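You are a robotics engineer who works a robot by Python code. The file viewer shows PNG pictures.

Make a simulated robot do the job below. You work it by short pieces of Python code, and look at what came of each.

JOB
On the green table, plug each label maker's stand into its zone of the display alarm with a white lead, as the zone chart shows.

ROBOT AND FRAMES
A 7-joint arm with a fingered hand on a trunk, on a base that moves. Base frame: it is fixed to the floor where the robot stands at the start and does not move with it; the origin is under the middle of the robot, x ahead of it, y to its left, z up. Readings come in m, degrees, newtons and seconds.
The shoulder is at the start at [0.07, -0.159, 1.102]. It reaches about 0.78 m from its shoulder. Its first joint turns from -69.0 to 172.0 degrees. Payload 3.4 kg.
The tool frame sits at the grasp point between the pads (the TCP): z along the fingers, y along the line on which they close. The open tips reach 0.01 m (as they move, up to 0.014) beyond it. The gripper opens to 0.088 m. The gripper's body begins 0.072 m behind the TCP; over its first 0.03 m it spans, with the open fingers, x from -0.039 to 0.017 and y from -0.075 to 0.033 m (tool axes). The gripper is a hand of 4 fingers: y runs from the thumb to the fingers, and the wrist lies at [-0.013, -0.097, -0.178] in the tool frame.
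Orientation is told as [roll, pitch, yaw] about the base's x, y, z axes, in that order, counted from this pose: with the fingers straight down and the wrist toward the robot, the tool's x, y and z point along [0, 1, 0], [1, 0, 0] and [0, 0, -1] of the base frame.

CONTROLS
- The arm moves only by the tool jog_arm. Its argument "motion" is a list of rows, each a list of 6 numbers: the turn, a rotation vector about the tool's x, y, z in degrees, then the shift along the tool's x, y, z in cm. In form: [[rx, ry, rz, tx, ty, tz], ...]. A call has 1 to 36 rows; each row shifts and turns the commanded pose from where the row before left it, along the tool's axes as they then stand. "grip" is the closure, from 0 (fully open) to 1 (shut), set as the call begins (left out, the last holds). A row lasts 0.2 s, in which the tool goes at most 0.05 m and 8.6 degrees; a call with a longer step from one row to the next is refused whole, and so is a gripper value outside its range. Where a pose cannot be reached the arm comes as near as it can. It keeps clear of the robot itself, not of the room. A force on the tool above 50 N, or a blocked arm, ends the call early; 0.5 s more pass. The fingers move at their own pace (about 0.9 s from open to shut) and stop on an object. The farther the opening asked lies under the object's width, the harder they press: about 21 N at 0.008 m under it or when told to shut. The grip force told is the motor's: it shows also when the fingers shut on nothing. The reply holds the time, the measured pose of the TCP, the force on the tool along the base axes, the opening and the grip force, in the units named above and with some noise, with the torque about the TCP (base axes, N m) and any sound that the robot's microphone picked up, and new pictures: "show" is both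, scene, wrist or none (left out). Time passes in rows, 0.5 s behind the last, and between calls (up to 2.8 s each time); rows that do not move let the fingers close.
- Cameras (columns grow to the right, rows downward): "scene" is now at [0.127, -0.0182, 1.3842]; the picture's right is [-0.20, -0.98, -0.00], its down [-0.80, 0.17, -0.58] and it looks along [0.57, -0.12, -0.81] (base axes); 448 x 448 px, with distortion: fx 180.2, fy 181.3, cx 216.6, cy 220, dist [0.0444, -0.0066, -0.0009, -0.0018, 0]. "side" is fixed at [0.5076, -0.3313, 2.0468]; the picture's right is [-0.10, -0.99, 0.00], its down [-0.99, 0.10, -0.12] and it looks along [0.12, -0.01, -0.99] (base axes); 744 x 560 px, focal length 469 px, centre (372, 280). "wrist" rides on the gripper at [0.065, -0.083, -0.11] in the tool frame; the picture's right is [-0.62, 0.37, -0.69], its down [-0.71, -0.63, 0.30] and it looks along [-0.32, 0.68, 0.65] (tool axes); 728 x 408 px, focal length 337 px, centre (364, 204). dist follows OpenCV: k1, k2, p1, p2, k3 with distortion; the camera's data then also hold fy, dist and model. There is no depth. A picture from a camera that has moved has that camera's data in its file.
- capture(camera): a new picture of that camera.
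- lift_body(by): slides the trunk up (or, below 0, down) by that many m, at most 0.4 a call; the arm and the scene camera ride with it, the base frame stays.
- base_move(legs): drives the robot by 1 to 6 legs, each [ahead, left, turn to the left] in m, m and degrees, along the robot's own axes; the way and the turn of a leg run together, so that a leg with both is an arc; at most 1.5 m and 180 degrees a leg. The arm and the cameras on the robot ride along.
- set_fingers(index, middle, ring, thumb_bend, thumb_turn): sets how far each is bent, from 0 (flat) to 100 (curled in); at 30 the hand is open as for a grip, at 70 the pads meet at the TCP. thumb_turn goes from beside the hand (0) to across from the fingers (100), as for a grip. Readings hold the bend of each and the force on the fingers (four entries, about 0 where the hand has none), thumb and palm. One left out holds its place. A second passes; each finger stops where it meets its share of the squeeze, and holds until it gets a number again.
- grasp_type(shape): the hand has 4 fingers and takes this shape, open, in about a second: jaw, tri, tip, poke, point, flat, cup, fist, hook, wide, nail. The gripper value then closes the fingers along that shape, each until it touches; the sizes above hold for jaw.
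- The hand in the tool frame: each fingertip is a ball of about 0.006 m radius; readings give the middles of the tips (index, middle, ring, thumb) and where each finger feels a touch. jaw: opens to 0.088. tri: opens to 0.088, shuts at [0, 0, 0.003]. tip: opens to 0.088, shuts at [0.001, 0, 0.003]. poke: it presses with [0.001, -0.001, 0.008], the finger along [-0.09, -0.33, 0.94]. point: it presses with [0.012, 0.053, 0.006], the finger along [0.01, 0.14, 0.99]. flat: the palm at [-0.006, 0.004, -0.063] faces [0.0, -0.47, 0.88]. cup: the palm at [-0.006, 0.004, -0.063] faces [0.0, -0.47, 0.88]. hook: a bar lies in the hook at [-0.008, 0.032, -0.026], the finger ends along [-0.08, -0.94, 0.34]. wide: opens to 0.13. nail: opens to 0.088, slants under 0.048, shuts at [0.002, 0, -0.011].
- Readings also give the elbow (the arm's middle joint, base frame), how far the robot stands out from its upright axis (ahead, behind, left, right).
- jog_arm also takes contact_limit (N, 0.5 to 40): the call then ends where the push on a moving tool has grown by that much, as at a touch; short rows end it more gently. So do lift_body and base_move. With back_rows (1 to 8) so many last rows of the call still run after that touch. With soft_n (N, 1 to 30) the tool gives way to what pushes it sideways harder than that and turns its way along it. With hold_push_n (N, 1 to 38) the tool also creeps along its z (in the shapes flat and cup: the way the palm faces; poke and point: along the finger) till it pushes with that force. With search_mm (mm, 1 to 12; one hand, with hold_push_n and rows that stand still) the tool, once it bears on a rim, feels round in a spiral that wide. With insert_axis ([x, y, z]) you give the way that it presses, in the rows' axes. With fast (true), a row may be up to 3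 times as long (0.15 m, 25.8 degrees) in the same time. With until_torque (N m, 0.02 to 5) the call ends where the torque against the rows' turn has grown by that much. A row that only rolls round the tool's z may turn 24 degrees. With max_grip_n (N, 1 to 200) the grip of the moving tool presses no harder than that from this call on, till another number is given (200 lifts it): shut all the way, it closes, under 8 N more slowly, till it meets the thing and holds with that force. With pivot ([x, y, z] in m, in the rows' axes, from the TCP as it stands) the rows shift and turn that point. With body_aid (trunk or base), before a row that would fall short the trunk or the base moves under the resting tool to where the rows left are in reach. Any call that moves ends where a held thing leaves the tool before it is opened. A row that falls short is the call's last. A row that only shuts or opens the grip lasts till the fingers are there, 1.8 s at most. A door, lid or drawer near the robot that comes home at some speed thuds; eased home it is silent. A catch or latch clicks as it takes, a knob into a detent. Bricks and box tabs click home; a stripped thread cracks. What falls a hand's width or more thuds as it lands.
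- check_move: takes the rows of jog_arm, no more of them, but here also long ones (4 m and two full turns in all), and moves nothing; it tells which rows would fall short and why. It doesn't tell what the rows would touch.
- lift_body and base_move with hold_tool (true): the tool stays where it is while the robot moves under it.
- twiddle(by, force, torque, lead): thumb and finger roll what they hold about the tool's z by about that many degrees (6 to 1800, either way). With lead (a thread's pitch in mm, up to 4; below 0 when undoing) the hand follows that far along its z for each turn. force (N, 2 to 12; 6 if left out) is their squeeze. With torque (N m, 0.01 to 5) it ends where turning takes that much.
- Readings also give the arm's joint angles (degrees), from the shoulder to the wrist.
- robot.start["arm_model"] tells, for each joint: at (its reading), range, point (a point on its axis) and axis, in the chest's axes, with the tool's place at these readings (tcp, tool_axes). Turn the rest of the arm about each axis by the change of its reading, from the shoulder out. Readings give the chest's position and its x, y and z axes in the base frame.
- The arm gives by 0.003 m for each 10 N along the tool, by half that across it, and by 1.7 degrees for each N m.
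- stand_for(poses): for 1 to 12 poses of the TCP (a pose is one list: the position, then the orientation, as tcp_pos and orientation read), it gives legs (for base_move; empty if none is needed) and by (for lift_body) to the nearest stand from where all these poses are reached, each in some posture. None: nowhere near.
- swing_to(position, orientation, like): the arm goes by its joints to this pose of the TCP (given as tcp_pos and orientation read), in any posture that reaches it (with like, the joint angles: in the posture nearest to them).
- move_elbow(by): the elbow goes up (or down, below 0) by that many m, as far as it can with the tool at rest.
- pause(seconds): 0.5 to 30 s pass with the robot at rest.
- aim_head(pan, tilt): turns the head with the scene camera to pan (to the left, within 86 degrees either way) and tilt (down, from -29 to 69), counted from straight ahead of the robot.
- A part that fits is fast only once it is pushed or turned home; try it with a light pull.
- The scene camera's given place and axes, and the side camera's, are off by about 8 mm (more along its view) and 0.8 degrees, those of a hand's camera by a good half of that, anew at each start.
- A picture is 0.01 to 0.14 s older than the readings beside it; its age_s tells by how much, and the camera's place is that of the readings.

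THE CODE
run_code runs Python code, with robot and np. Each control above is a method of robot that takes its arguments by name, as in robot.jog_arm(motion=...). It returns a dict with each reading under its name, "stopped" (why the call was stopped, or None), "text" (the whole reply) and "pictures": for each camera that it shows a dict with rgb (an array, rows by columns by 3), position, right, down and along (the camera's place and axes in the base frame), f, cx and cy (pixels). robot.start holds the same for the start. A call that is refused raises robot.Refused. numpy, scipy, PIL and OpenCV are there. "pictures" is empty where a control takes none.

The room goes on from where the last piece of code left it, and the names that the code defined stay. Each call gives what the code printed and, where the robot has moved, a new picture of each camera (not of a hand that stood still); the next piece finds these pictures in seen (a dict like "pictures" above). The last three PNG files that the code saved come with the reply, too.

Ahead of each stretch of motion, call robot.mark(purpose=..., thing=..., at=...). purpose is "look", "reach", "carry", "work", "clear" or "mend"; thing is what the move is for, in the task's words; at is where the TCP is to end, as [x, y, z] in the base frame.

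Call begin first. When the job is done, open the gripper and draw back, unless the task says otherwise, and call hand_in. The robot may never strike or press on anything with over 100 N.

Request:
begin()

```text
The code runs in /workdir/runs/start0.
clock: 0.0
tcp_pos: [0.359, -0.2843, 1.1662]
orientation: [0.2, 0.0, 0.0]
contact_force: [0.4, 0.1, 0.0]
torque: [0.01, -0.01, -0.04]
width: 0.0877
grasp_force: 0.1
shape: jaw
bend: [30.0, 30.0, 30.0, 30.0, 97.0]
finger forces: [0.0, 0.1, 0.1, 0.0, 0.0, 0.1]
fingertips: [[0.0057, 0.0487, 0.0018], [-0.0089, 0.0492, 0.0032], [-0.0233, 0.0494, 0.0001], [0.0002, -0.0501, 0.0005]]
joint angles: [160.4, 85.2, 70.3, 119.6, 99.1, 100.5, -145.2]
elbow: [0.0958, -0.4339, 1.1473]
trunk travel left (down, up): [-0.725, 0.115]
robot x, y, heading: [-0.0015, -0.0023, -0.0]
stands out: [0.423, 0.225, 0.226, 0.502]
chest position: [-0.0002, -0.0019, 1.1024]
chest axes: [[1.0, 0.0, 0.0], [0.0, 1.0, 0.0017], [0.0, -0.0017, 1.0]]
head pan, tilt: [-11.6, 54.5]
at 0 s; pictures: scene, wrist, side
```

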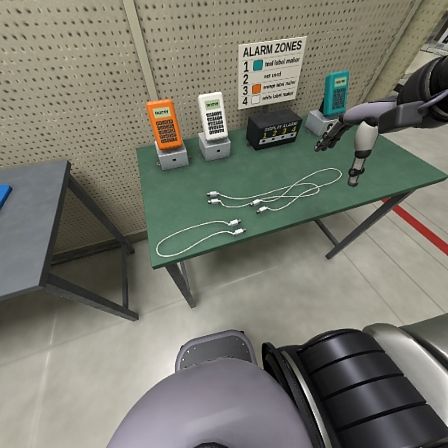

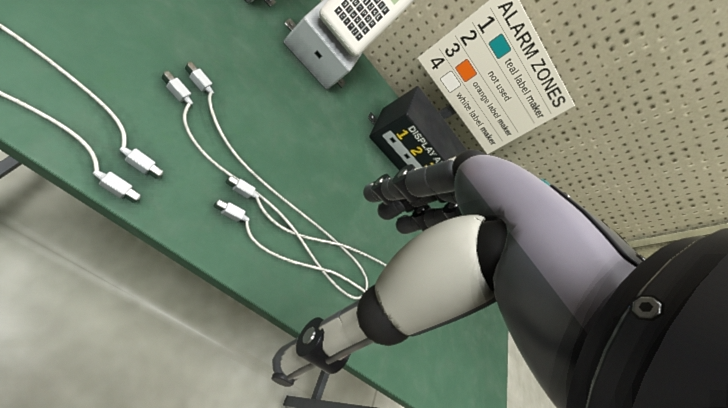

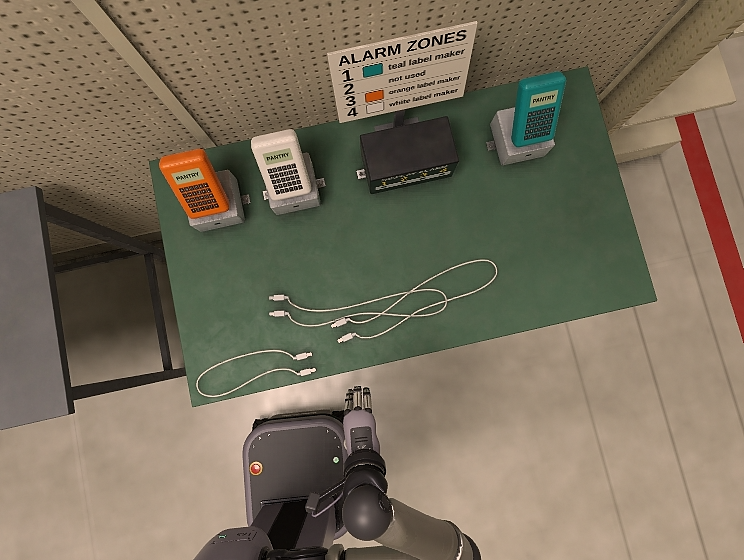

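```python
import numpy as np, cv2, pickle
from PIL import Image
print(robot.start.keys())
print(robot.start['arm_model'])
for k,p in robot.start['pictures'].items():
    print(k,{a:(b if a!='rgb' else b.shape) for a,b in p.items()})
def crop(p,box,s,name):
    im=Image.fromarray(p['rgb'] if isinstance(p,dict) else p).crop(box)
    im=im.resize((int(im.width*s),int(im.height*s)),Image.BICUBIC); im.save(name)
P0=robot.start['pictures']
crop(P0['side'],(140,230,520,420),4,'a.png')
crop(P0['side'],(140,10,600,250),3,'b.png')
crop(P0['scene'],(130,30,380,270),5,'c.png')
```

```text
dict_keys(['stopped', 'text', 'clock', 'tcp_pos', 'orientation', 'contact_force', 'torque', 'width', 'grasp_force', 'shape', 'bend', 'finger forces', 'fingertips', 'joint angles', 'elbow', 'trunk travel left (down, up)', 'robot x, y, heading', 'stands out', 'chest position', 'chest axes', 'head pan, tilt', 'pictures', 'arm_model'])
{'at': [160.44, 85.21, 70.32, 119.62, 99.14, 100.52, -145.25], 'range': [[-66.0, 170.0], [-23.0, 147.0], [-147.0, 147.0], [2.0, 144.0], [-164.0, 164.0], [-115.0, 115.0], [-172.0, 172.0]], 'point': [[0.0701, -0.0903, 0.0004], [0.0701, -0.1569, 0.0005], [0.0724, -0.2405, 0.0073], [0.0959, -0.4333, 0.045], [0.1556, -0.4044, 0.1169], [0.262, -0.2927, 0.2423], [0.2951, -0.2928, 0.1984]], 'axis': [[0.0, -1.0, 0.0017], [0.9423, -0.0006, -0.3349], [0.028, -0.9964, 0.0803], [-0.7749, 0.0292, 0.6315], [0.5352, 0.5619, 0.6308], [-0.4553, 0.8208, -0.3449], [0.6019, -0.0018, -0.7986]], 'slides': [False, False, False, False, False, False, False], 'tcp': [0.3588, -0.2805, 0.0644], 'tool_axes': [[0.0, 1.0, -0.0023], [1.0, 0.0, 0.0], [0.0, -0.0023, -1.0]]}
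scene {'position': array([ 0.127 , -0.0182,  1.3842]), 'right': array([-0.2017, -0.9795, -0.0017]), 'down': array([-0.797 ,  0.1651, -0.581 ]), 'along': array([ 0.5693, -0.1158, -0.8139]), 'f': 180.2, 'cx': 216.6, 'cy': 220.0, 'fy': 181.3, 'dist': array([ 0.0444, -0.0066, -0.0009, -0.0018,  0.    ]), 'model': 'radial', 'age_s': 0.021, 'rgb': (448, 448, 3)}
wrist {'position': array([ 0.2759, -0.2204,  1.2762]), 'right': array([ 0.3678, -0.6214,  0.6919]), 'down': array([-0.63  , -0.7137, -0.3061]), 'along': array([ 0.684 , -0.3232, -0.6539]), 'f': 336.7, 'cx': 364.0, 'cy': 204.0, 'age_s': 0.043, 'rgb': (408, 728, 3)}
side {'position': array([ 0.5076, -0.3313,  2.0468]), 'right': array([-0.1006, -0.9949,  0.    ]), 'down': array([-0.9882,  0.0999, -0.1164]), 'along': array([ 0.1158, -0.0117, -0.9932]), 'f': 469.4, 'cx': 372.0, 'cy': 280.0, 'age_s': 0.05, 'rgb': (560, 744, 3)}
at 0 s; pictures: a.png, b.png, c.png
```

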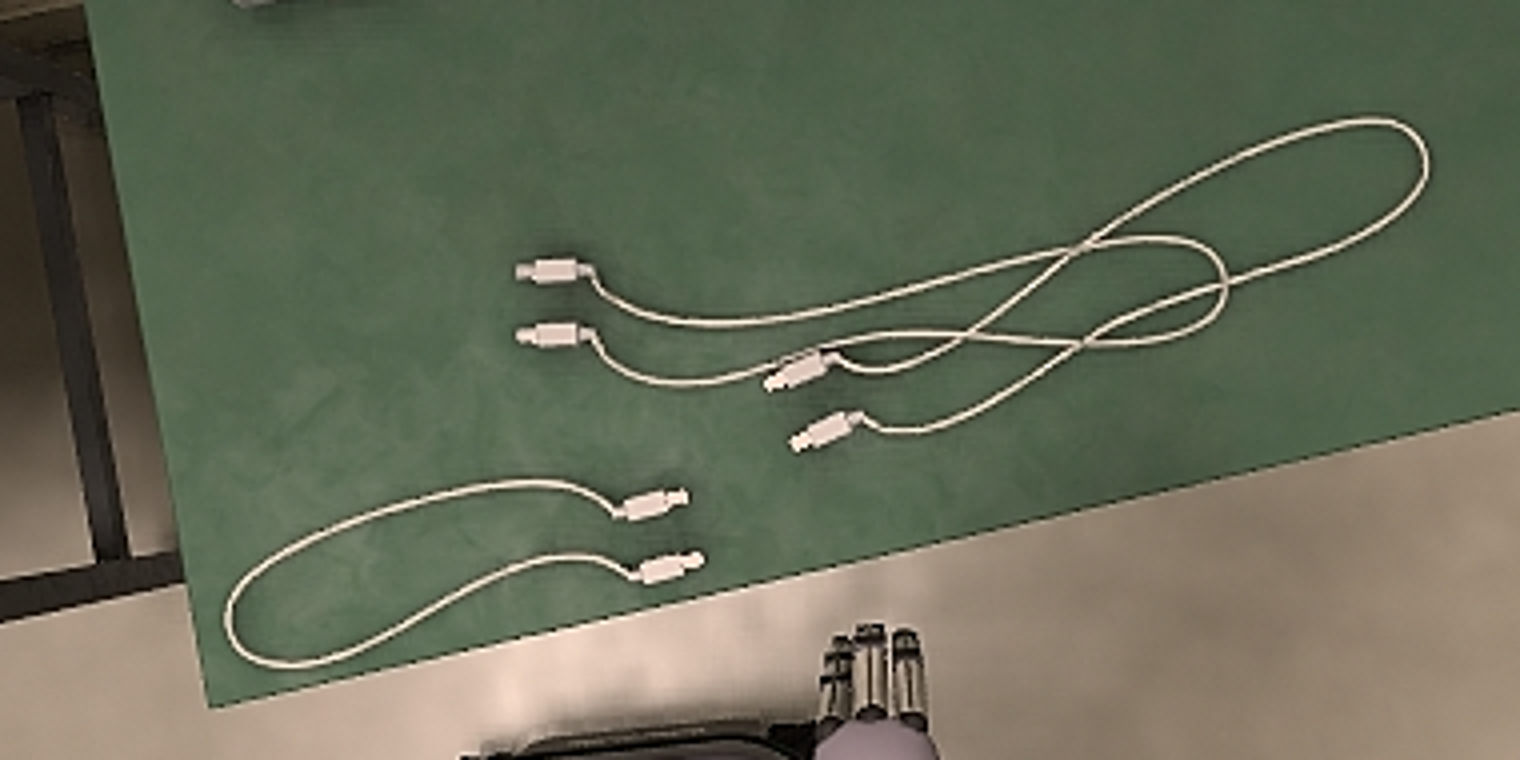

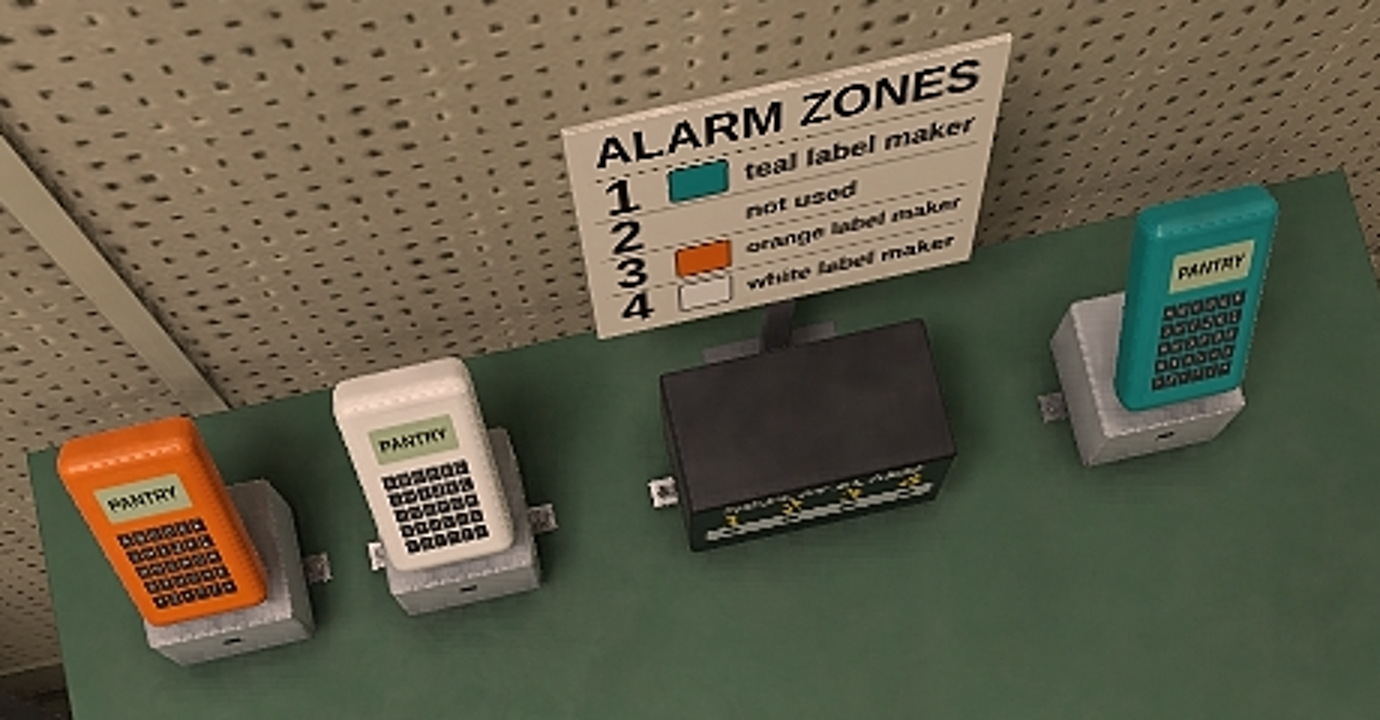

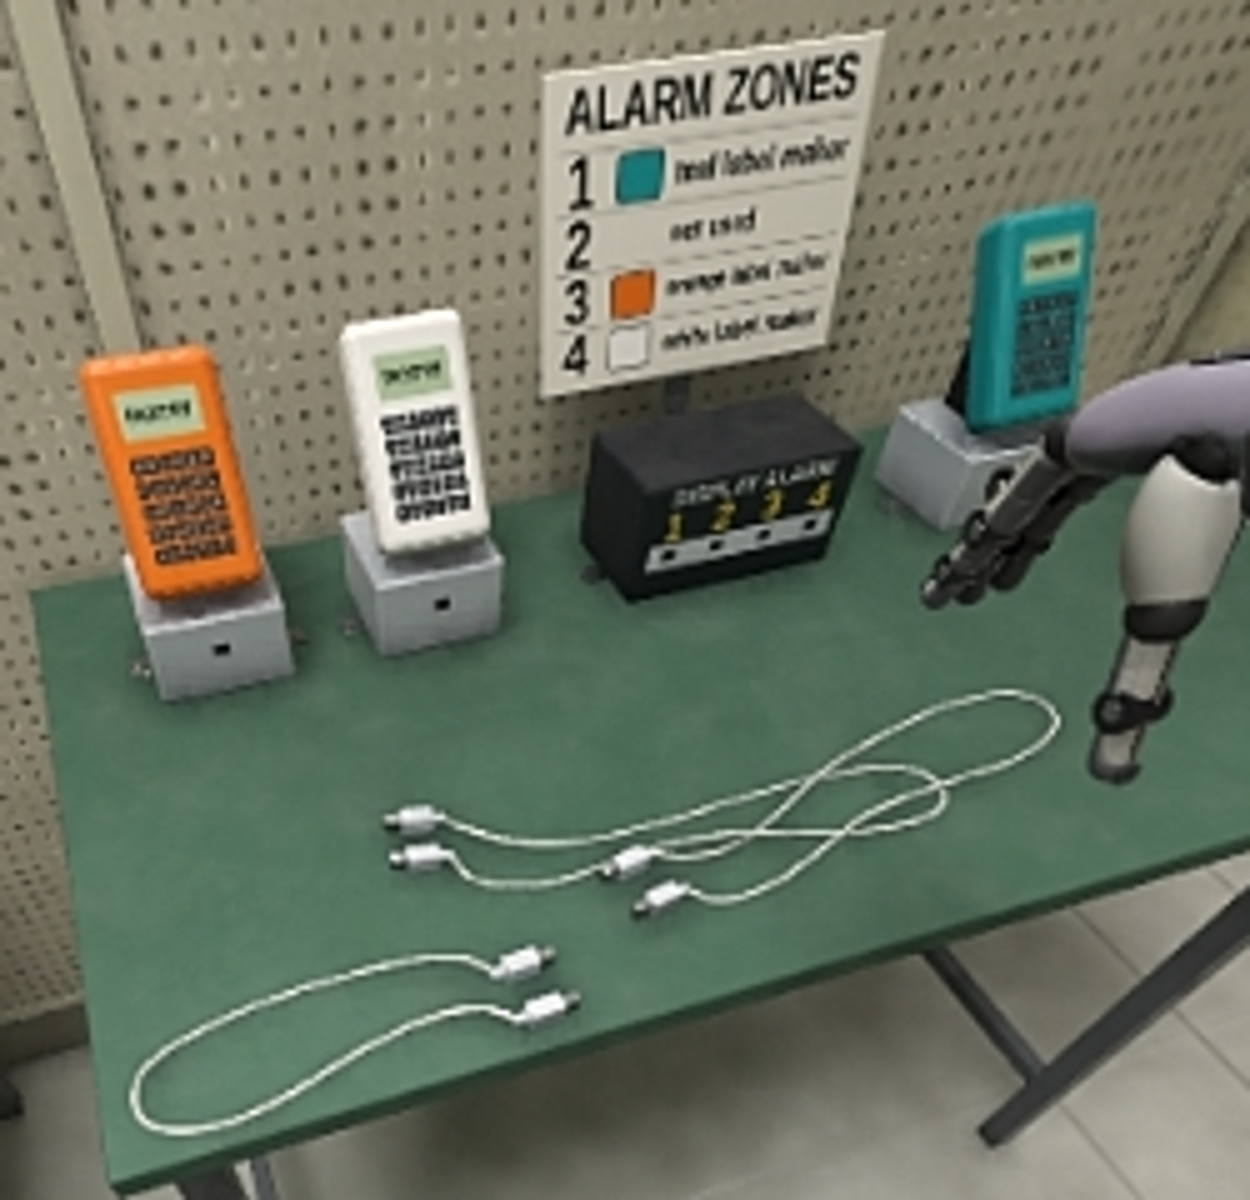

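```python
crop(P0['wrist'],(80,40,280,240),6,'a.png')
crop(P0['wrist'],(260,0,480,200),6,'b.png')
crop(P0['wrist'],(200,150,420,320),6,'c.png')
```

```text
at 0 s; pictures: a.png, b.png, c.png
```

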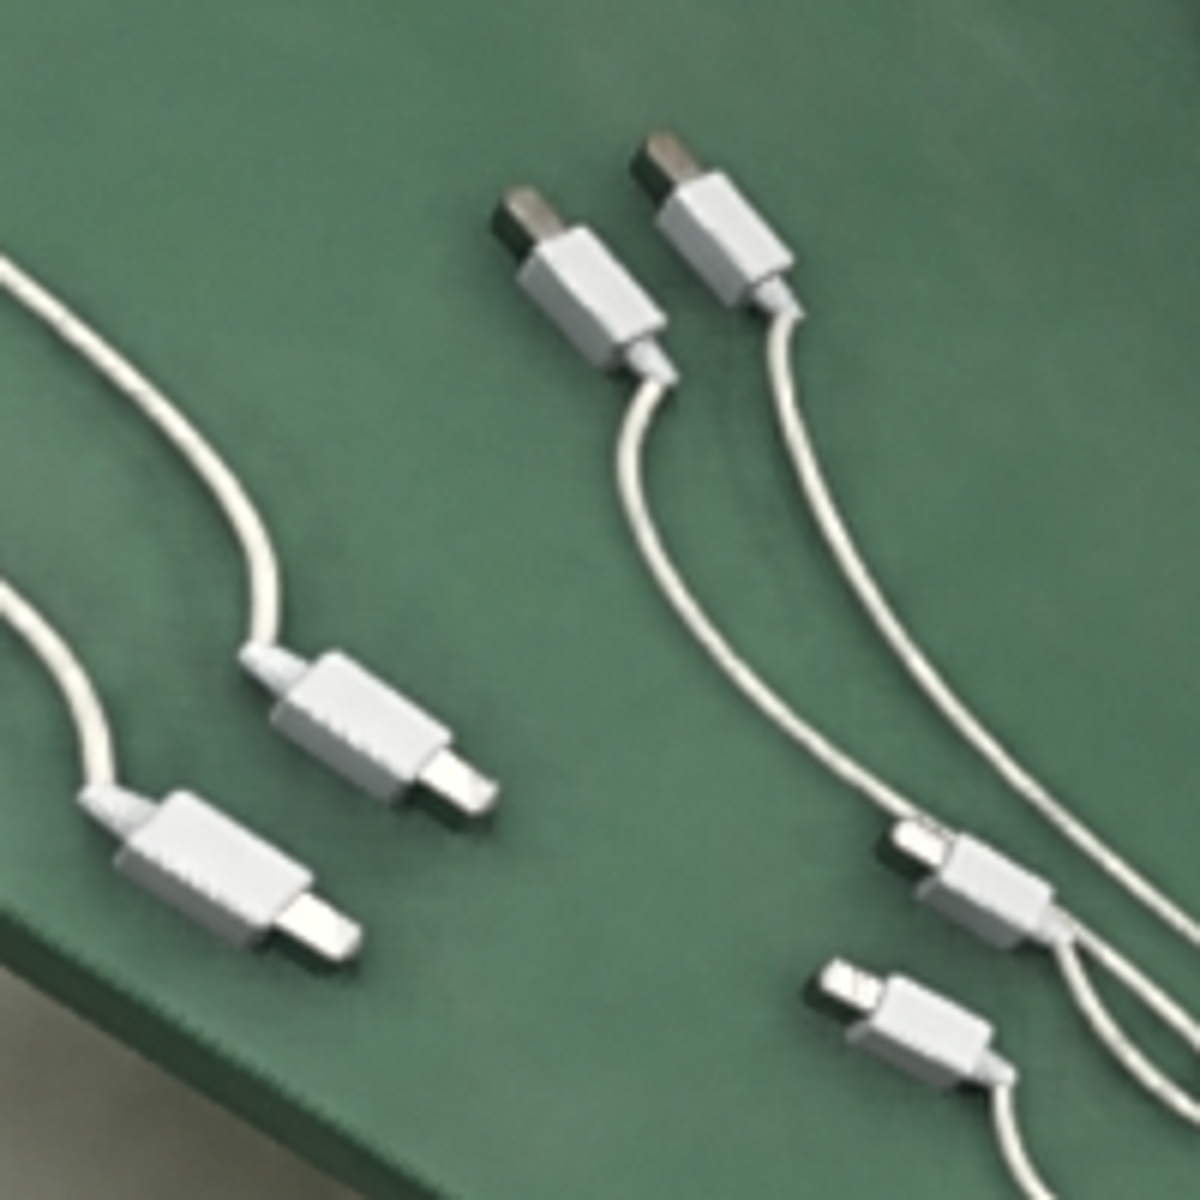

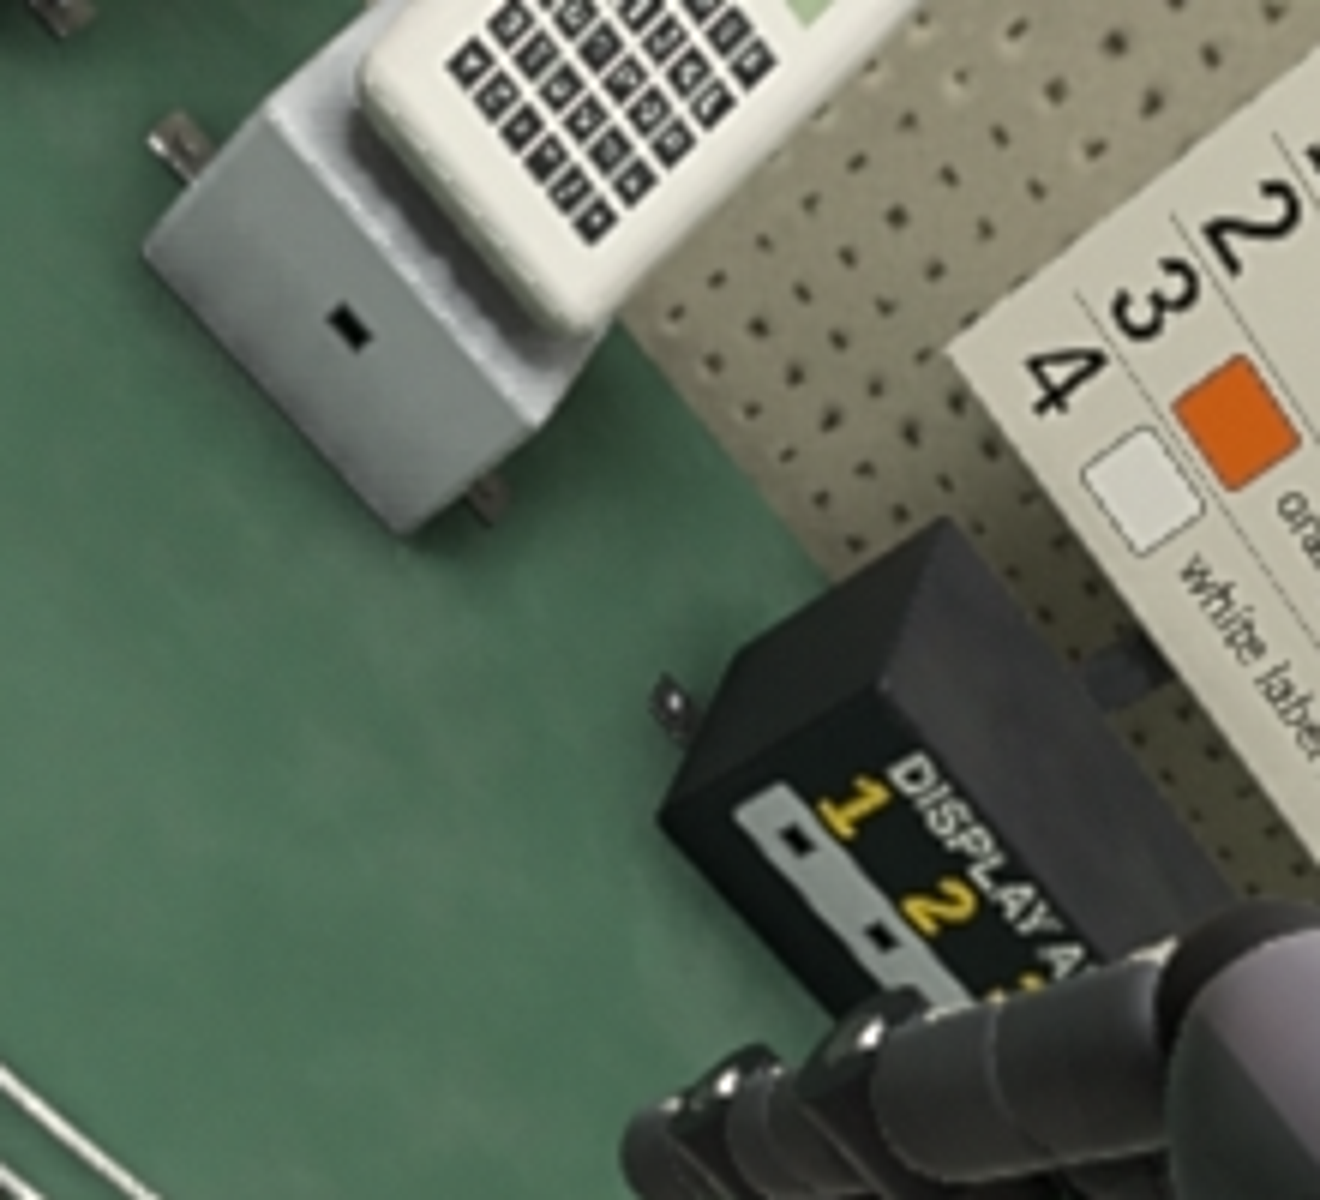

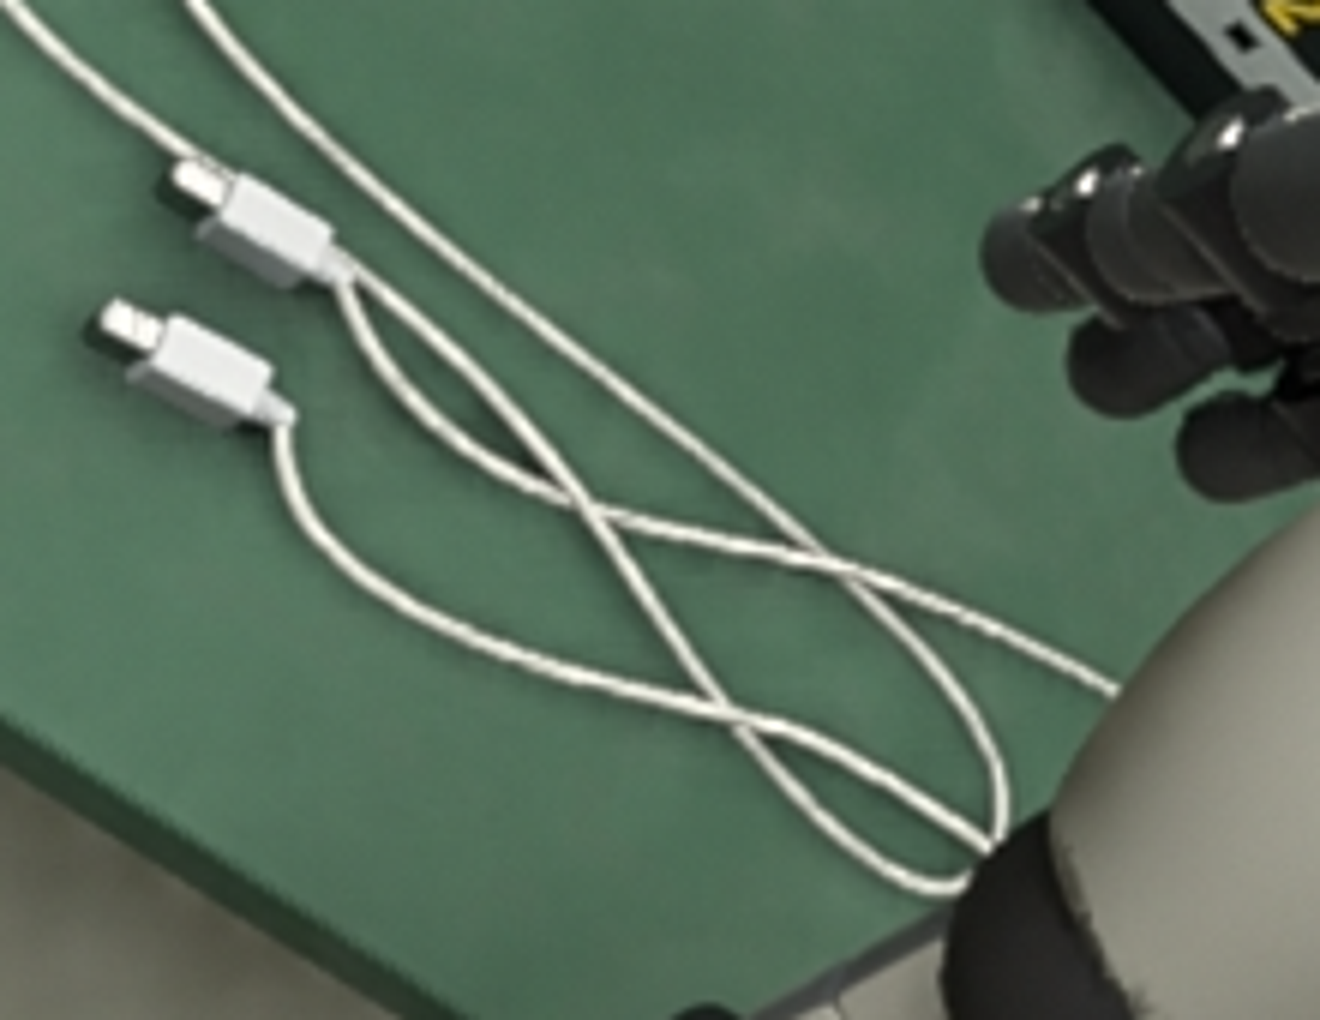

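```python
from scipy.spatial.transform import Rotation as Rot
from scipy.optimize import least_squares
np.set_printoptions(precision=4,suppress=True,linewidth=160)
def camR(p):
    M=np.array([p['right'],p['down'],p['along']],float).T
    u,s,vt=np.linalg.svd(M); return u@vt
def Kof(p): return np.array([[p['f'],0,p['cx']],[0,p.get('fy',p['f']),p['cy']],[0,0,1.]])
def proj(p,X):
    X=np.atleast_2d(X); c=(X-p['position'])@camR(p)
    d=np.array(p.get('dist',np.zeros(5)),float)
    uv,_=cv2.projectPoints(c.astype(float),np.zeros(3),np.zeros(3),Kof(p),d)
    return uv.reshape(-1,2)
def ray(p,uv):
    d=np.array(p.get('dist',np.zeros(5)),float)
    n=cv2.undistortPoints(np.array(uv,float).reshape(-1,1,2),Kof(p),d).reshape(-1,2)
    v=np.c_[n,np.ones(len(n))]@camR(p).T
    return v/np.linalg.norm(v,axis=1,keepdims=True)
def onz(p,uv,z):
    v=ray(p,uv); t=(z-p['position'][2])/v[:,2]; return p['position']+v*t[:,None]
def tri(obs):
    A=np.zeros((3,3));b=np.zeros(3)
    for p,uv in obs:
        v=ray(p,uv)[0];M=np.eye(3)-np.outer(v,v);A+=M;b+=M@p['position']
    X=np.linalg.solve(A,b)
    return X,[np.round(proj(p,X)[0]-uv,1) for p,uv in obs]
def c2(box,s,u,v): return np.array([box[0]+u/s-0.5,box[1]+v/s-0.5])
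sa=lambda u,v:c2((140,230),4,u,v); sb=lambda u,v:c2((140,10),3,u,v); sc=lambda u,v:c2((130,30),5,u,v)
wa=lambda u,v:c2((80,40),6,u,v); wb=lambda u,v:c2((260,0),6,u,v); wc=lambda u,v:c2((200,150),6,u,v)
S,C,W=P0['side'],P0['scene'],P0['wrist']
pts={
'A1':[(S,sa(556,270)),(C,sc(418,815)),(W,wa(735,225))],
'A2':[(S,sa(556,334)),(C,sc(423,852)),(W,wa(603,283))],
'B1':[(S,sa(803,367)),(C,sc(632,856)),(W,wa(993,880))],
'B2':[(S,sa(828,428)),(C,sc(665,894)),(W,wa(932,1022))],
'C1':[(S,sa(646,504)),(C,sc(519,960)),(W,wa(367,712))],
'C2':[(S,sa(661,568)),(C,sc(544,1005)),(W,wa(219,856))],
'sockO':[(S,sb(233,641)),(C,sc(222,649))],
'sockW':[(S,sb(469,589)),(C,sc(442,604)),(W,wb(349,327))],
'z1':[(S,sb(732,531)),(C,sc(668,555)),(W,wb(797,839))],
'z2':[(S,sb(792,518)),(C,sc(717,545)),(W,wb(880,937))],
'z3':[(S,sb(852,505)),(C,sc(764,535))],
'z4':[(S,sb(912,492)),(C,sc(810,525))],
'tabFL':[(S,sa(211,708)),(C,sc(113,1186))],
'tabBL':[(S,sb(27,454)),(C,sc(32,592))],
'Wbl':[(S,sb(410,615)),(C,sc(384,657)),(W,wb(143,252))],
'Wbr':[(S,sb(540,586)),(C,sc(499,632)),(W,wb(403,538))],
'Abl':[(S,sb(693,551)),(C,sc(630,601)),(W,wb(657,822))],
'Atl':[(S,sb(688,512)),(C,sc(641,497)),(W,wb(882,686))],
'Atr':[(S,sb(957,453)),(C,sc(863,447))],
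'Atbl':[(S,sb(660,375)),(C,sc(594,432)),(W,wb(945,516))],
'x1':[(S,sa(968,335)),(C,sc(758,833)),(W,wc(590,508))],
'x2':[(S,sa(1082,246)),(C,sc(820,775)),(W,wc(835,565))],
'x3':[(S,sa(1083,343)),(C,sc(848,832)),(W,wc(730,714))],
'chartBL':[(S,sb(599,337)),(C,sc(542,398)),(W,wb(945,349))],
'tabFR':[(S,np.array([656.5,300.5])),(C,np.array([447,176.5]))],
}
for k,o in pts.items(): print(k,*tri(o))
```

```text
A1 [ 0.6262 -0.1055  0.8641] [array([-0.2,  0. ]), array([-0.1, -0.4]), array([-0.4,  1.1])]
A2 [ 0.5864 -0.1025  0.8645] [array([-0.2, -0.2]), array([ 0.1, -0.3]), array([-1.1,  0.6])]
B1 [ 0.5487 -0.2545  0.8657] [array([-0.4,  0.4]), array([-0.7, -0.2]), array([1.6, 2. ])]
B2 [ 0.5097 -0.2667  0.8659] [array([-0.3,  0.3]), array([-0.8, -0.5]), array([0.7, 2.8])]
C1 [ 0.4757 -0.1494  0.8631] [array([-0.3, -0.3]), array([-0. , -0.6]), array([-1.7,  1.9])]
C2 [ 0.4358 -0.156   0.8644] [array([-0.2, -0.3]), array([-0.1, -0.7]), array([-2.4,  2.4])]
sockO [0.8244 0.0281 0.8926] [array([-0.2, -0. ]), array([0.1, 0. ])]
sockW [ 0.8486 -0.1717  0.8933] [array([-0.4,  0.1]), array([-0.1,  0.2]), array([0.9, 0.4])]
z1 [ 0.8763 -0.3959  0.8934] [array([-0.7,  0.1]), array([-0.6,  0.6]), array([2.2, 1. ])]
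z2 [ 0.883  -0.4471  0.8922] [array([-1. ,  0.1]), array([-0.8,  0.7]), array([2.7, 1.4])]
z3 [ 0.8882 -0.5006  0.8958] [array([-0.1, -0.1]), array([0.1, 0. ])]
z4 [ 0.8949 -0.552   0.8952] [array([-0.3, -0.2]), array([0.2, 0.1])]
tabFL [0.3755 0.1369 0.8373] [array([-0.2, -0. ]), array([0.1, 0. ])]
tabBL [1.0264 0.2146 0.8407] [array([0.2, 0. ]), array([-0.1, -0. ])]
Wbl [ 0.8425 -0.1142  0.8521] [array([-0. ,  0.2]), array([-0.2, -0.2]), array([0.1, 0.8])]
Wbr [ 0.8569 -0.2289  0.8519] [array([0.1, 0.2]), array([-0.3, -0.1]), array([0.3, 0.5])]
Abl [ 0.8741 -0.3637  0.852 ] [array([-0.3,  0.4]), array([-0.8,  0.4]), array([2.2, 1. ])]
Atl [ 0.8766 -0.3607  0.9536] [array([-0.1, -0.1]), array([0.1, 0.3]), array([ 0.3, -0.4])]
Atr [ 0.9    -0.5799  0.962 ] [array([0.2, 0.1]), array([-0.1, -0. ])]
Atbl [ 0.9919 -0.3493  0.9546] [array([-0.2,  0.2]), array([-0.5,  0.7]), array([1.9, 0.2])]
x1 [ 0.5582 -0.3603  0.8586] [array([-0.1,  0.5]), array([-1.3, -0.3]), array([1.5, 2.7])]
x2 [ 0.6085 -0.4358  0.8539] [array([-1.2,  0.3]), array([-1.6,  0.4]), array([4.1, 3.5])]
x3 [ 0.5471 -0.4302  0.8539] [array([-1. ,  0.2]), array([-1.8, -0. ]), array([3.3, 4.3])]
chartBL [ 1.0182 -0.3035  0.9777] [array([-0.3,  0.1]), array([-0.3,  0.6]), array([1.5, 0.1])]
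tabFR [ 0.5194 -1.062   0.8542] [array([0.7, 0.8]), array([-0.9, -0.2])]
at 0 s; pictures: none, as the robot has not moved
```

```python
def adj(p,d):
    q=dict(p); R=Rot.from_rotvec(d[3:]).as_matrix()@camR(p)
    q['position']=p['position']+d[:3]; q['right'],q['down'],q['along']=R.T; return q
names=list(pts); X0=np.array([tri(pts[k])[0] for k in names])
cams=[S,C,W]
def res(x):
    cs=[adj(c,x[6*i:6*i+6]) for i,c in enumerate(cams)]; X=x[18:].reshape(-1,3); r=[]
    for j,k in enumerate(names):
        for p,uv in pts[k]:
            i=[id(c) for c in cams].index(id(p))
            r+=list((proj(cs[i],X[j])[0]-uv)/(0.35 if k!='tabFR' else 1))
    for i,(sp,sr) in enumerate([(0.005,0.008),(0.005,0.008),(0.003,0.005)]):
        r+=list(x[6*i:6*i+3]/sp)+list(x[6*i+3:6*i+6]/sr)
    ix=lambda ks:[names.index(k) for k in ks]
    for ks in (['A1','A2','B1','B2','C1','C2'],['tabFL','tabBL','tabFR','Wbl','Wbr','Abl'],['z1','z2','z3','z4'],['sockO','sockW'],['Atl','Atr','Atbl']):
        z=X[ix(ks),2]; r+=list((z-z.mean())/0.001)
    return np.array(r)
sol=least_squares(res,np.r_[np.zeros(18),X0.ravel()],loss='soft_l1')
print(sol.x[:18].reshape(3,6), np.sqrt(np.mean(sol.fun**2)))
XB=dict(zip(names,sol.x[18:].reshape(-1,3)))
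for k in names: print(k,XB[k])
dS,dC,dW=sol.x[:18].reshape(3,6)
S2,C2,W2=adj(S,dS),adj(C,dC),adj(W,dW)
zt=XB['Wbl'][2]
def L(pl):
    X=onz(S2,np.array([sa(*p) for p in pl]),zt+0.003); return np.linalg.norm(np.diff(X,axis=0),axis=1).sum()
print('A',L([(590,272),(610,297),(650,316),(720,324),(800,314),(900,290),(1000,264),(1082,246),(1150,238),(1200,248),(1225,280),(1215,317),(1170,340),(1083,343),(968,335),(900,336),(840,348),(760,373),(690,384),(640,376),(605,358),(590,335)]))
print('B',L([(838,357),(870,370),(920,362),(968,335),(1030,285),(1082,246),(1170,193),(1270,146),(1360,121),(1405,126),(1427,160),(1410,200),(1350,243),(1225,287),(1130,316),(1083,343),(1000,397),(930,428),(885,430),(860,417)]))
print('C',L([(617,515),(590,493),(540,483),(450,493),(350,524),(270,565),(235,600),(232,635),(260,660),(310,665),(380,636),(460,592),(530,562),(590,558),(635,577)]))
v=ray(S2,sb(1164,436))[0]; print('teal',onz(S2,sb(1164,436),XB['sockW'][2]))
for k,pl in {'A1':[(516,271),(535,270),(577,270),(593,270)],'A2':[(516,335),(535,335),(577,334),(593,334)],'B1':[(765,386),(782,377),(824,358),(840,355)],'B2':[(790,445),(808,437),(848,420),(863,415)],'C1':[(689,495),(667,499),(625,509),(612,514)],'C2':[(704,559),(682,563),(641,573),(628,577)]}.items():
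    X=onz(S2,np.array([sa(*p) for p in pl]),zt+0.012); d=X[0]-X[2]; print(k,X[:,:2].ravel(),np.linalg.norm(np.diff(X,axis=0),axis=1),np.degrees(np.arctan2(d[1],d[0])))
```

```text
[[ 0.0054 -0.0042 -0.0004  0.0024  0.0002  0.0005]
 [ 0.0025 -0.0012 -0.015   0.0086 -0.0018  0.0002]
 [-0.003   0.0019  0.0024 -0.0105  0.0137  0.0003]] 0.8559634279440899
A1 [ 0.6335 -0.1025  0.8433]
A2 [ 0.5929 -0.0999  0.8434]
B1 [ 0.555  -0.2553  0.8429]
B2 [ 0.5156 -0.2683  0.8433]
C1 [ 0.4792 -0.1479  0.8427]
C2 [ 0.4387 -0.1546  0.843 ]
sockO [0.8347 0.0324 0.8737]
sockW [ 0.8596 -0.1708  0.8732]
z1 [ 0.8885 -0.3999  0.8726]
z2 [ 0.8948 -0.4517  0.8721]
z3 [ 0.9009 -0.505   0.872 ]
z4 [ 0.9072 -0.5577  0.8718]
tabFL [0.3786 0.1391 0.8287]
tabBL [1.0365 0.2197 0.8289]
Wbl [ 0.8547 -0.1117  0.8299]
Wbr [ 0.8692 -0.2297  0.8296]
Abl [ 0.8869 -0.3668  0.8293]
Atl [ 0.8871 -0.3644  0.9359]
Atr [ 0.9147 -0.5865  0.9362]
Atbl [ 1.0054 -0.3517  0.9357]
x1 [ 0.5652 -0.3651  0.8368]
x2 [ 0.6162 -0.4405  0.8311]
x3 [ 0.5535 -0.4353  0.8319]
chartBL [ 1.0321 -0.305   0.9594]
tabFR [ 0.5276 -1.0743  0.829 ]
A 0.8860477497185754
B 0.8647638592372511
C 0.5656102614229683
teal [[ 0.9344 -0.7806  0.8732]]
A1 [ 0.6355 -0.0772  0.6349 -0.0894  0.6322 -0.1163  0.6312 -0.1265] [0.0122 0.027  0.0103] 85.18429183447579
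A2 [ 0.5945 -0.0741  0.5932 -0.0862  0.5912 -0.113   0.5902 -0.1233] [0.0122 0.0269 0.0103] 85.18524961065722
B1 [ 0.5461 -0.23    0.5507 -0.2413  0.56   -0.2691  0.5609 -0.2795] [0.0122 0.0294 0.0104] 109.63971542857446
B2 [ 0.5073 -0.2424  0.5111 -0.2543  0.5193 -0.2807  0.5215 -0.2905] [0.0125 0.0276 0.0101] 107.47510330404596
C1 [ 0.4823 -0.1758  0.4812 -0.1617  0.4776 -0.1347  0.4754 -0.1262] [0.0141 0.0273 0.0088] -83.50178835249693
C2 [ 0.4415 -0.1818  0.4404 -0.1678  0.4368 -0.1415  0.4352 -0.1331] [0.0141 0.0265 0.0085] -83.35778635083655
at 0 s; pictures: none, as the robot has not moved
```

```python
crop(P0['side'],(170,370,520,560),4,'a.png')
crop(P0['scene'],(0,200,448,448),3,'b.png')
# average several frames for less grain
def avg(cam,n=8):
    ps=[robot.capture(camera=cam) for i in range(n)]
    ps=[p['pictures'][cam] if 'pictures' in p else p for p in ps]
    q=dict(ps[-1]); q['rgb']=np.mean([p['rgb'] for p in ps],0).round().astype(np.uint8)
    q['position']=np.mean([p['position'] for p in ps],0)
    for k in('right','down','along'): q[k]=np.mean([p[k] for p in ps],0)
    return q,ps
r=robot.capture(camera='wrist'); print(r.keys()); print(r['text'])
Wq,ps=avg('wrist')
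for p in ps: print(p['position'],p['along'])
crop(Wq,(270,210,380,310),12,'c.png')
```

```text
dict_keys(['stopped', 'text', 'taken', 'pictures'])
taken
[ 0.2759 -0.2204  1.2762] [ 0.684  -0.3232 -0.6539]
[ 0.2759 -0.2204  1.2762] [ 0.684  -0.3232 -0.6539]
[ 0.2759 -0.2204  1.2762] [ 0.684  -0.3232 -0.6539]
[ 0.2759 -0.2204  1.2762] [ 0.684  -0.3232 -0.6539]
[ 0.2759 -0.2204  1.2762] [ 0.684  -0.3232 -0.6539]
[ 0.2759 -0.2204  1.2762] [ 0.684  -0.3232 -0.6539]
[ 0.2759 -0.2204  1.2762] [ 0.684  -0.3232 -0.6539]
[ 0.2759 -0.2204  1.2762] [ 0.684  -0.3232 -0.6539]
at 0 s; pictures: a.png, b.png, c.png
```

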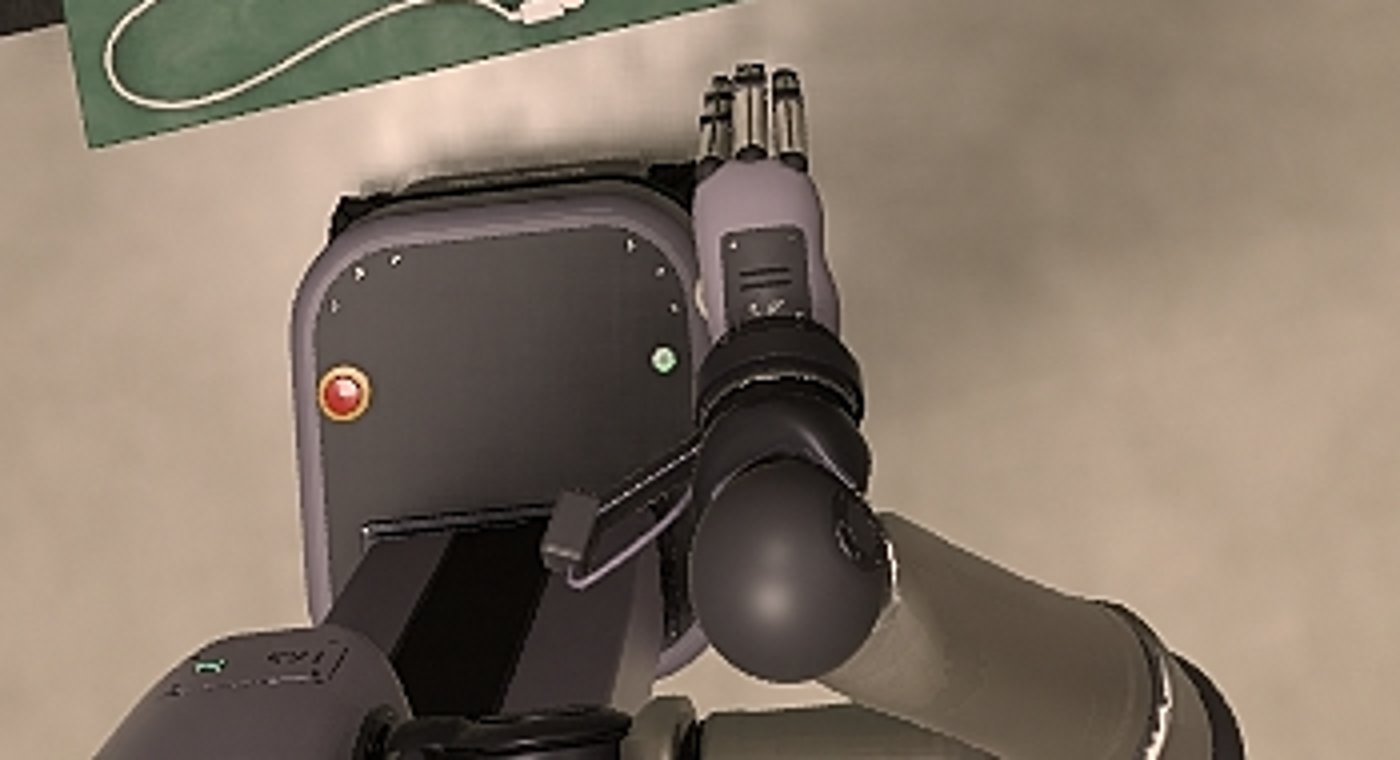

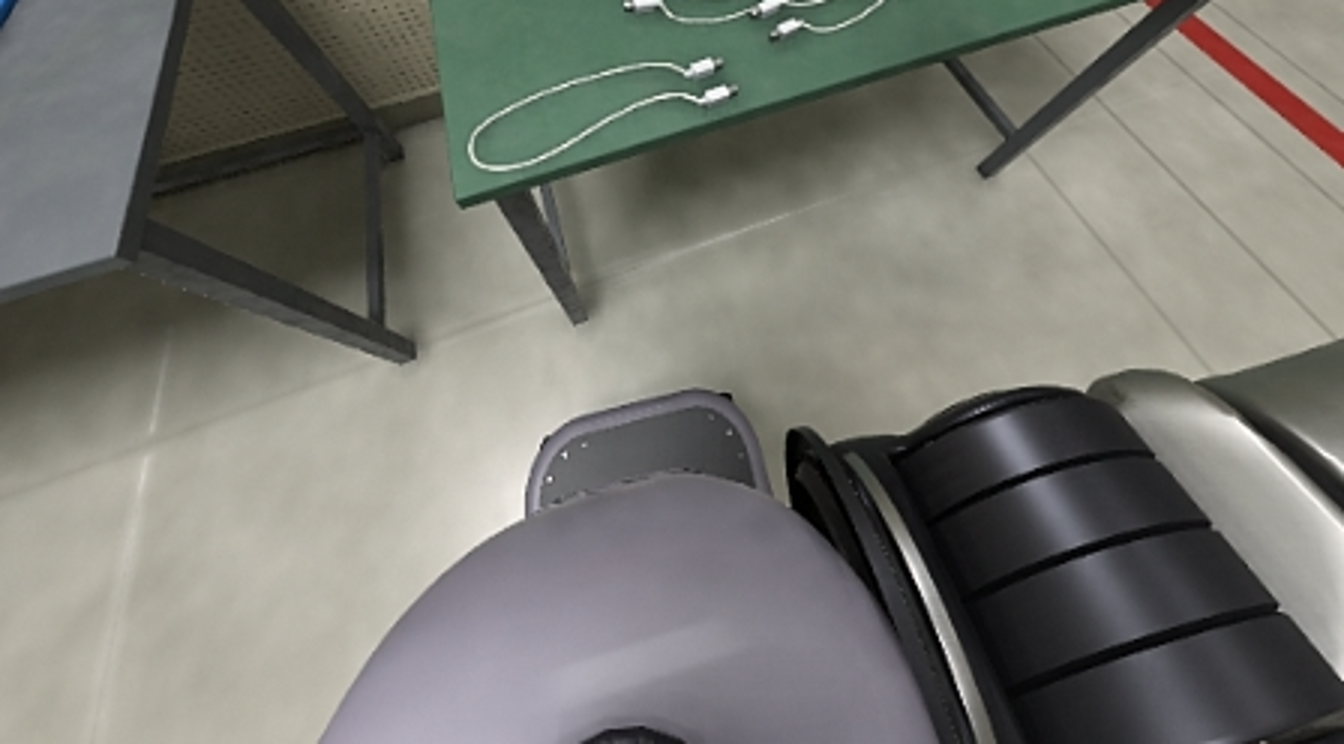

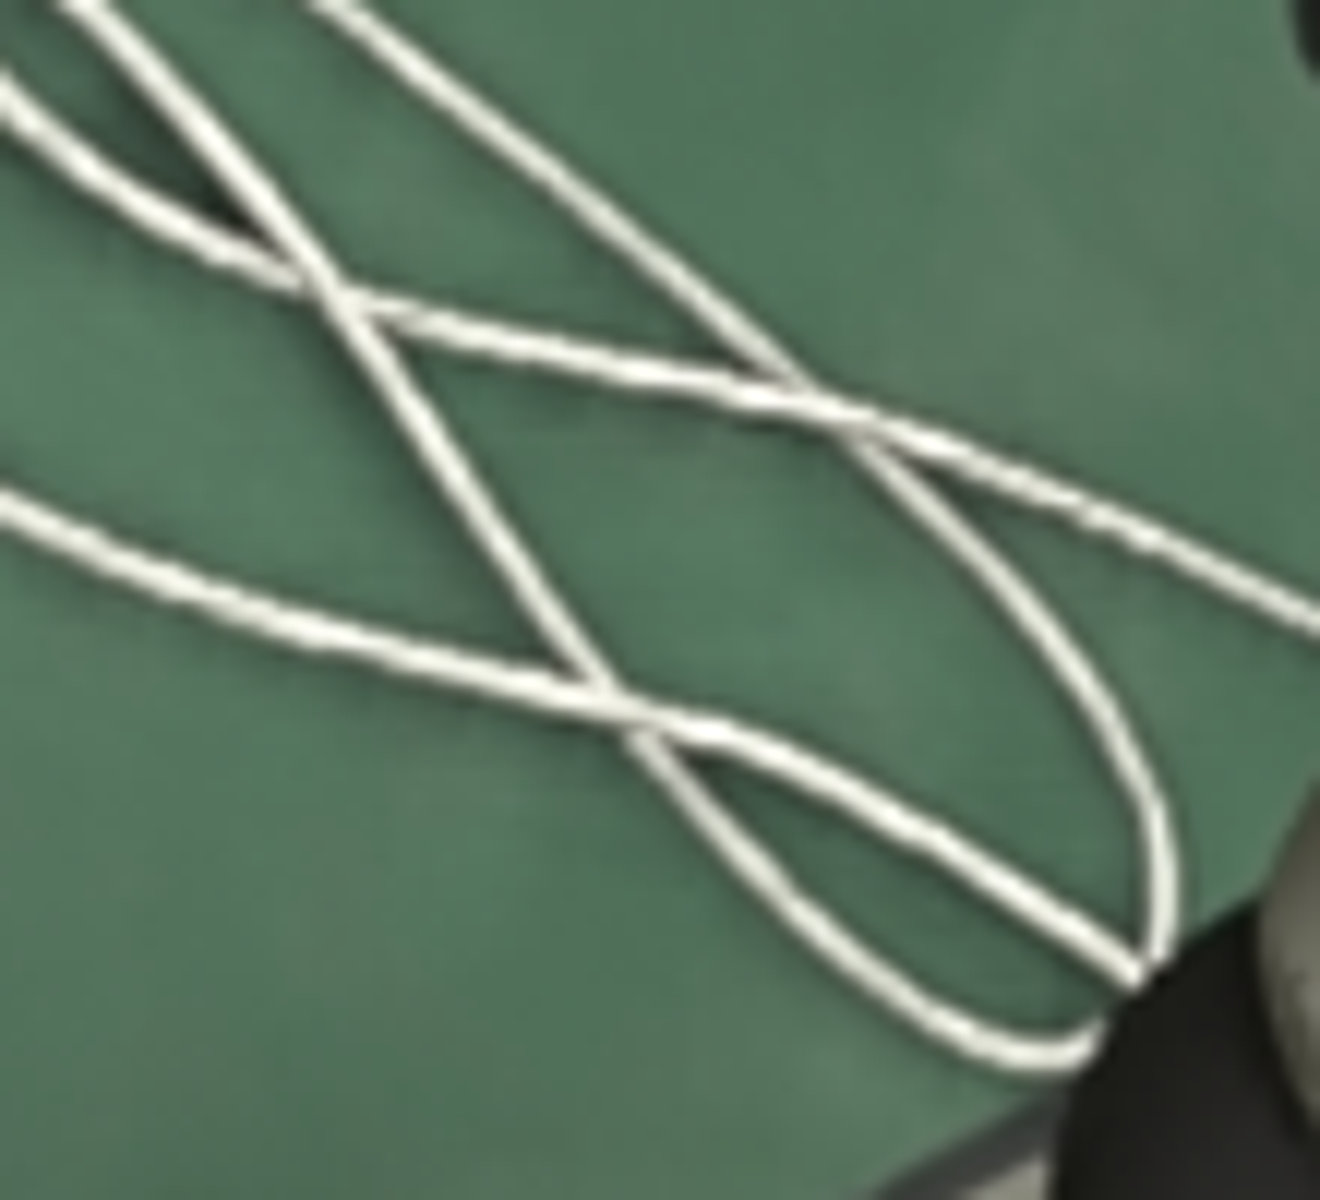

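```python
AM=robot.start['arm_model']
q0=np.array(AM['at']); QR=np.array(AM['range']); PT=np.array(AM['point']); AX=np.array(AM['axis']); AX/=np.linalg.norm(AX,axis=1,keepdims=True)
T0R=np.array(AM['tool_axes']).T; T0p=np.array(AM['tcp'])
R00=np.array([[0,1,0],[1,0,0],[0,0,-1.]]).T
def o2R(o): return Rot.from_euler('xyz',o,degrees=True).as_matrix()@R00
def R2o(R): return Rot.from_matrix(R@R00.T).as_euler('xyz',degrees=True)
def rotm(a,t):
    K=np.array([[0,-a[2],a[1]],[a[2],0,-a[0]],[-a[1],a[0],0]]); return np.eye(3)+np.sin(t)*K+(1-np.cos(t))*K@K
def fk(q):
    R=np.eye(3);p=np.zeros(3);ps=[];axs=[]
    for i in range(7):
        ps.append(R@PT[i]+p);axs.append(R@AX[i])
        Ri=rotm(AX[i],np.radians(q[i]-q0[i])); p=R@(PT[i]-Ri@PT[i])+p; R=R@Ri
    return R@T0p+p,R@T0R,np.array(ps),np.array(axs)
def ik(p,R,q,it=60,mid=0.0):
    q=np.array(q,float)
    for k in range(it):
        pp,RR,ps,axs=fk(q)
        e=np.r_[p-pp,0.2*Rot.from_matrix(R@RR.T).as_rotvec()]
        if np.linalg.norm(e)<2e-4 and k>(15 if mid else 0): break
        J=np.r_[np.cross(axs,pp-ps).T,0.2*axs.T]
        Jp=J.T@np.linalg.inv(J@J.T+2e-4*np.eye(6)); dq=Jp@e
        if mid and k<30:
            m=(q-QR.mean(1))/(np.ptp(QR,axis=1)/2); dq+=(np.eye(7)-np.linalg.pinv(J)@J)@(-mid*m**5)
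        dq*=min(1,0.3/np.abs(dq).max())
        q=np.clip(q+np.degrees(dq),QR[:,0],QR[:,1])
    return q,np.linalg.norm(e)
def Rz(a): return Rot.from_euler('z',a,degrees=True).as_matrix()
def toolR(head,tilt):
    n=np.array([np.cos(np.radians(head)),np.sin(np.radians(head)),0]);u=np.array([0,0,1.]);t=np.radians(tilt)
    x=np.cos(t)*n+np.sin(t)*u; z=np.sin(t)*n-np.cos(t)*u
    return np.array([x,np.cross(z,x),z]).T
HN=7.0; nrm=np.array([np.cos(np.radians(HN)),np.sin(np.radians(HN)),0]); lft=np.array([-nrm[1],nrm[0],0])
XB['sockT']=np.array([0.9344,-0.7806,0.8732])
TILT=15
tg={k:(XB[k]*[1,1,0]+[0,0,0.842],toolR(h,TILT)) for k,h in dict(A1=85,A2=85,B1=108,B2=107.5,C1=-83.5,C2=-83.5).items()}
for k in ['sockO','sockW','z1','z3','z4','sockT']: tg[k]=(XB[k]-0.014*nrm,toolR(HN,TILT))
pose=lambda k:[float(v) for v in list(tg[k][0])+list(R2o(tg[k][1]))]
for g in (['A2'],['A2','z3'],['A2','z3','B2','z1'],['A2','z3','B2','z1','B1','sockT'],['A1','sockO'],['A1','sockO','C1','sockW'],['A1','sockO','C1','sockW','C2','z4'],['C2'],['sockT']):
    r=robot.stand_for(poses=[pose(k) for k in g]); print(g,r['text'] if r else r)
```

```text
['A2'] legs: []
by: 0.0
['A2', 'z3'] legs: [[0.3, -0.225, 0.0]]
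by: 0.0
['A2', 'z3', 'B2', 'z1'] legs: [[0.45, -0.3, 0.0]]
by: 0.1
['A2', 'z3', 'B2', 'z1', 'B1', 'sockT'] legs: [[0.375, -0.375, 0.0], [0.0, 0.0, 15.0]]
by: 0.1
['A1', 'sockO'] legs: [[0.15, 0.225, 0.0], [0.0, 0.0, 30.0]]
by: 0.0
['A1', 'sockO', 'C1', 'sockW'] legs: [[0.15, -0.075, 0.0], [0.0, 0.0, 60.0]]
by: 0.0
['A1', 'sockO', 'C1', 'sockW', 'C2', 'z4'] legs: [[0.375, -0.225, 0.0], [0.0, 0.0, 30.0]]
by: 0.1
['C2'] legs: [[0.075, 0.0, 0.0]]
by: 0.0
['sockT'] legs: [[0.375, -0.375, 0.0]]
by: 0.0
at 0 s; pictures: scene, wrist, side
```

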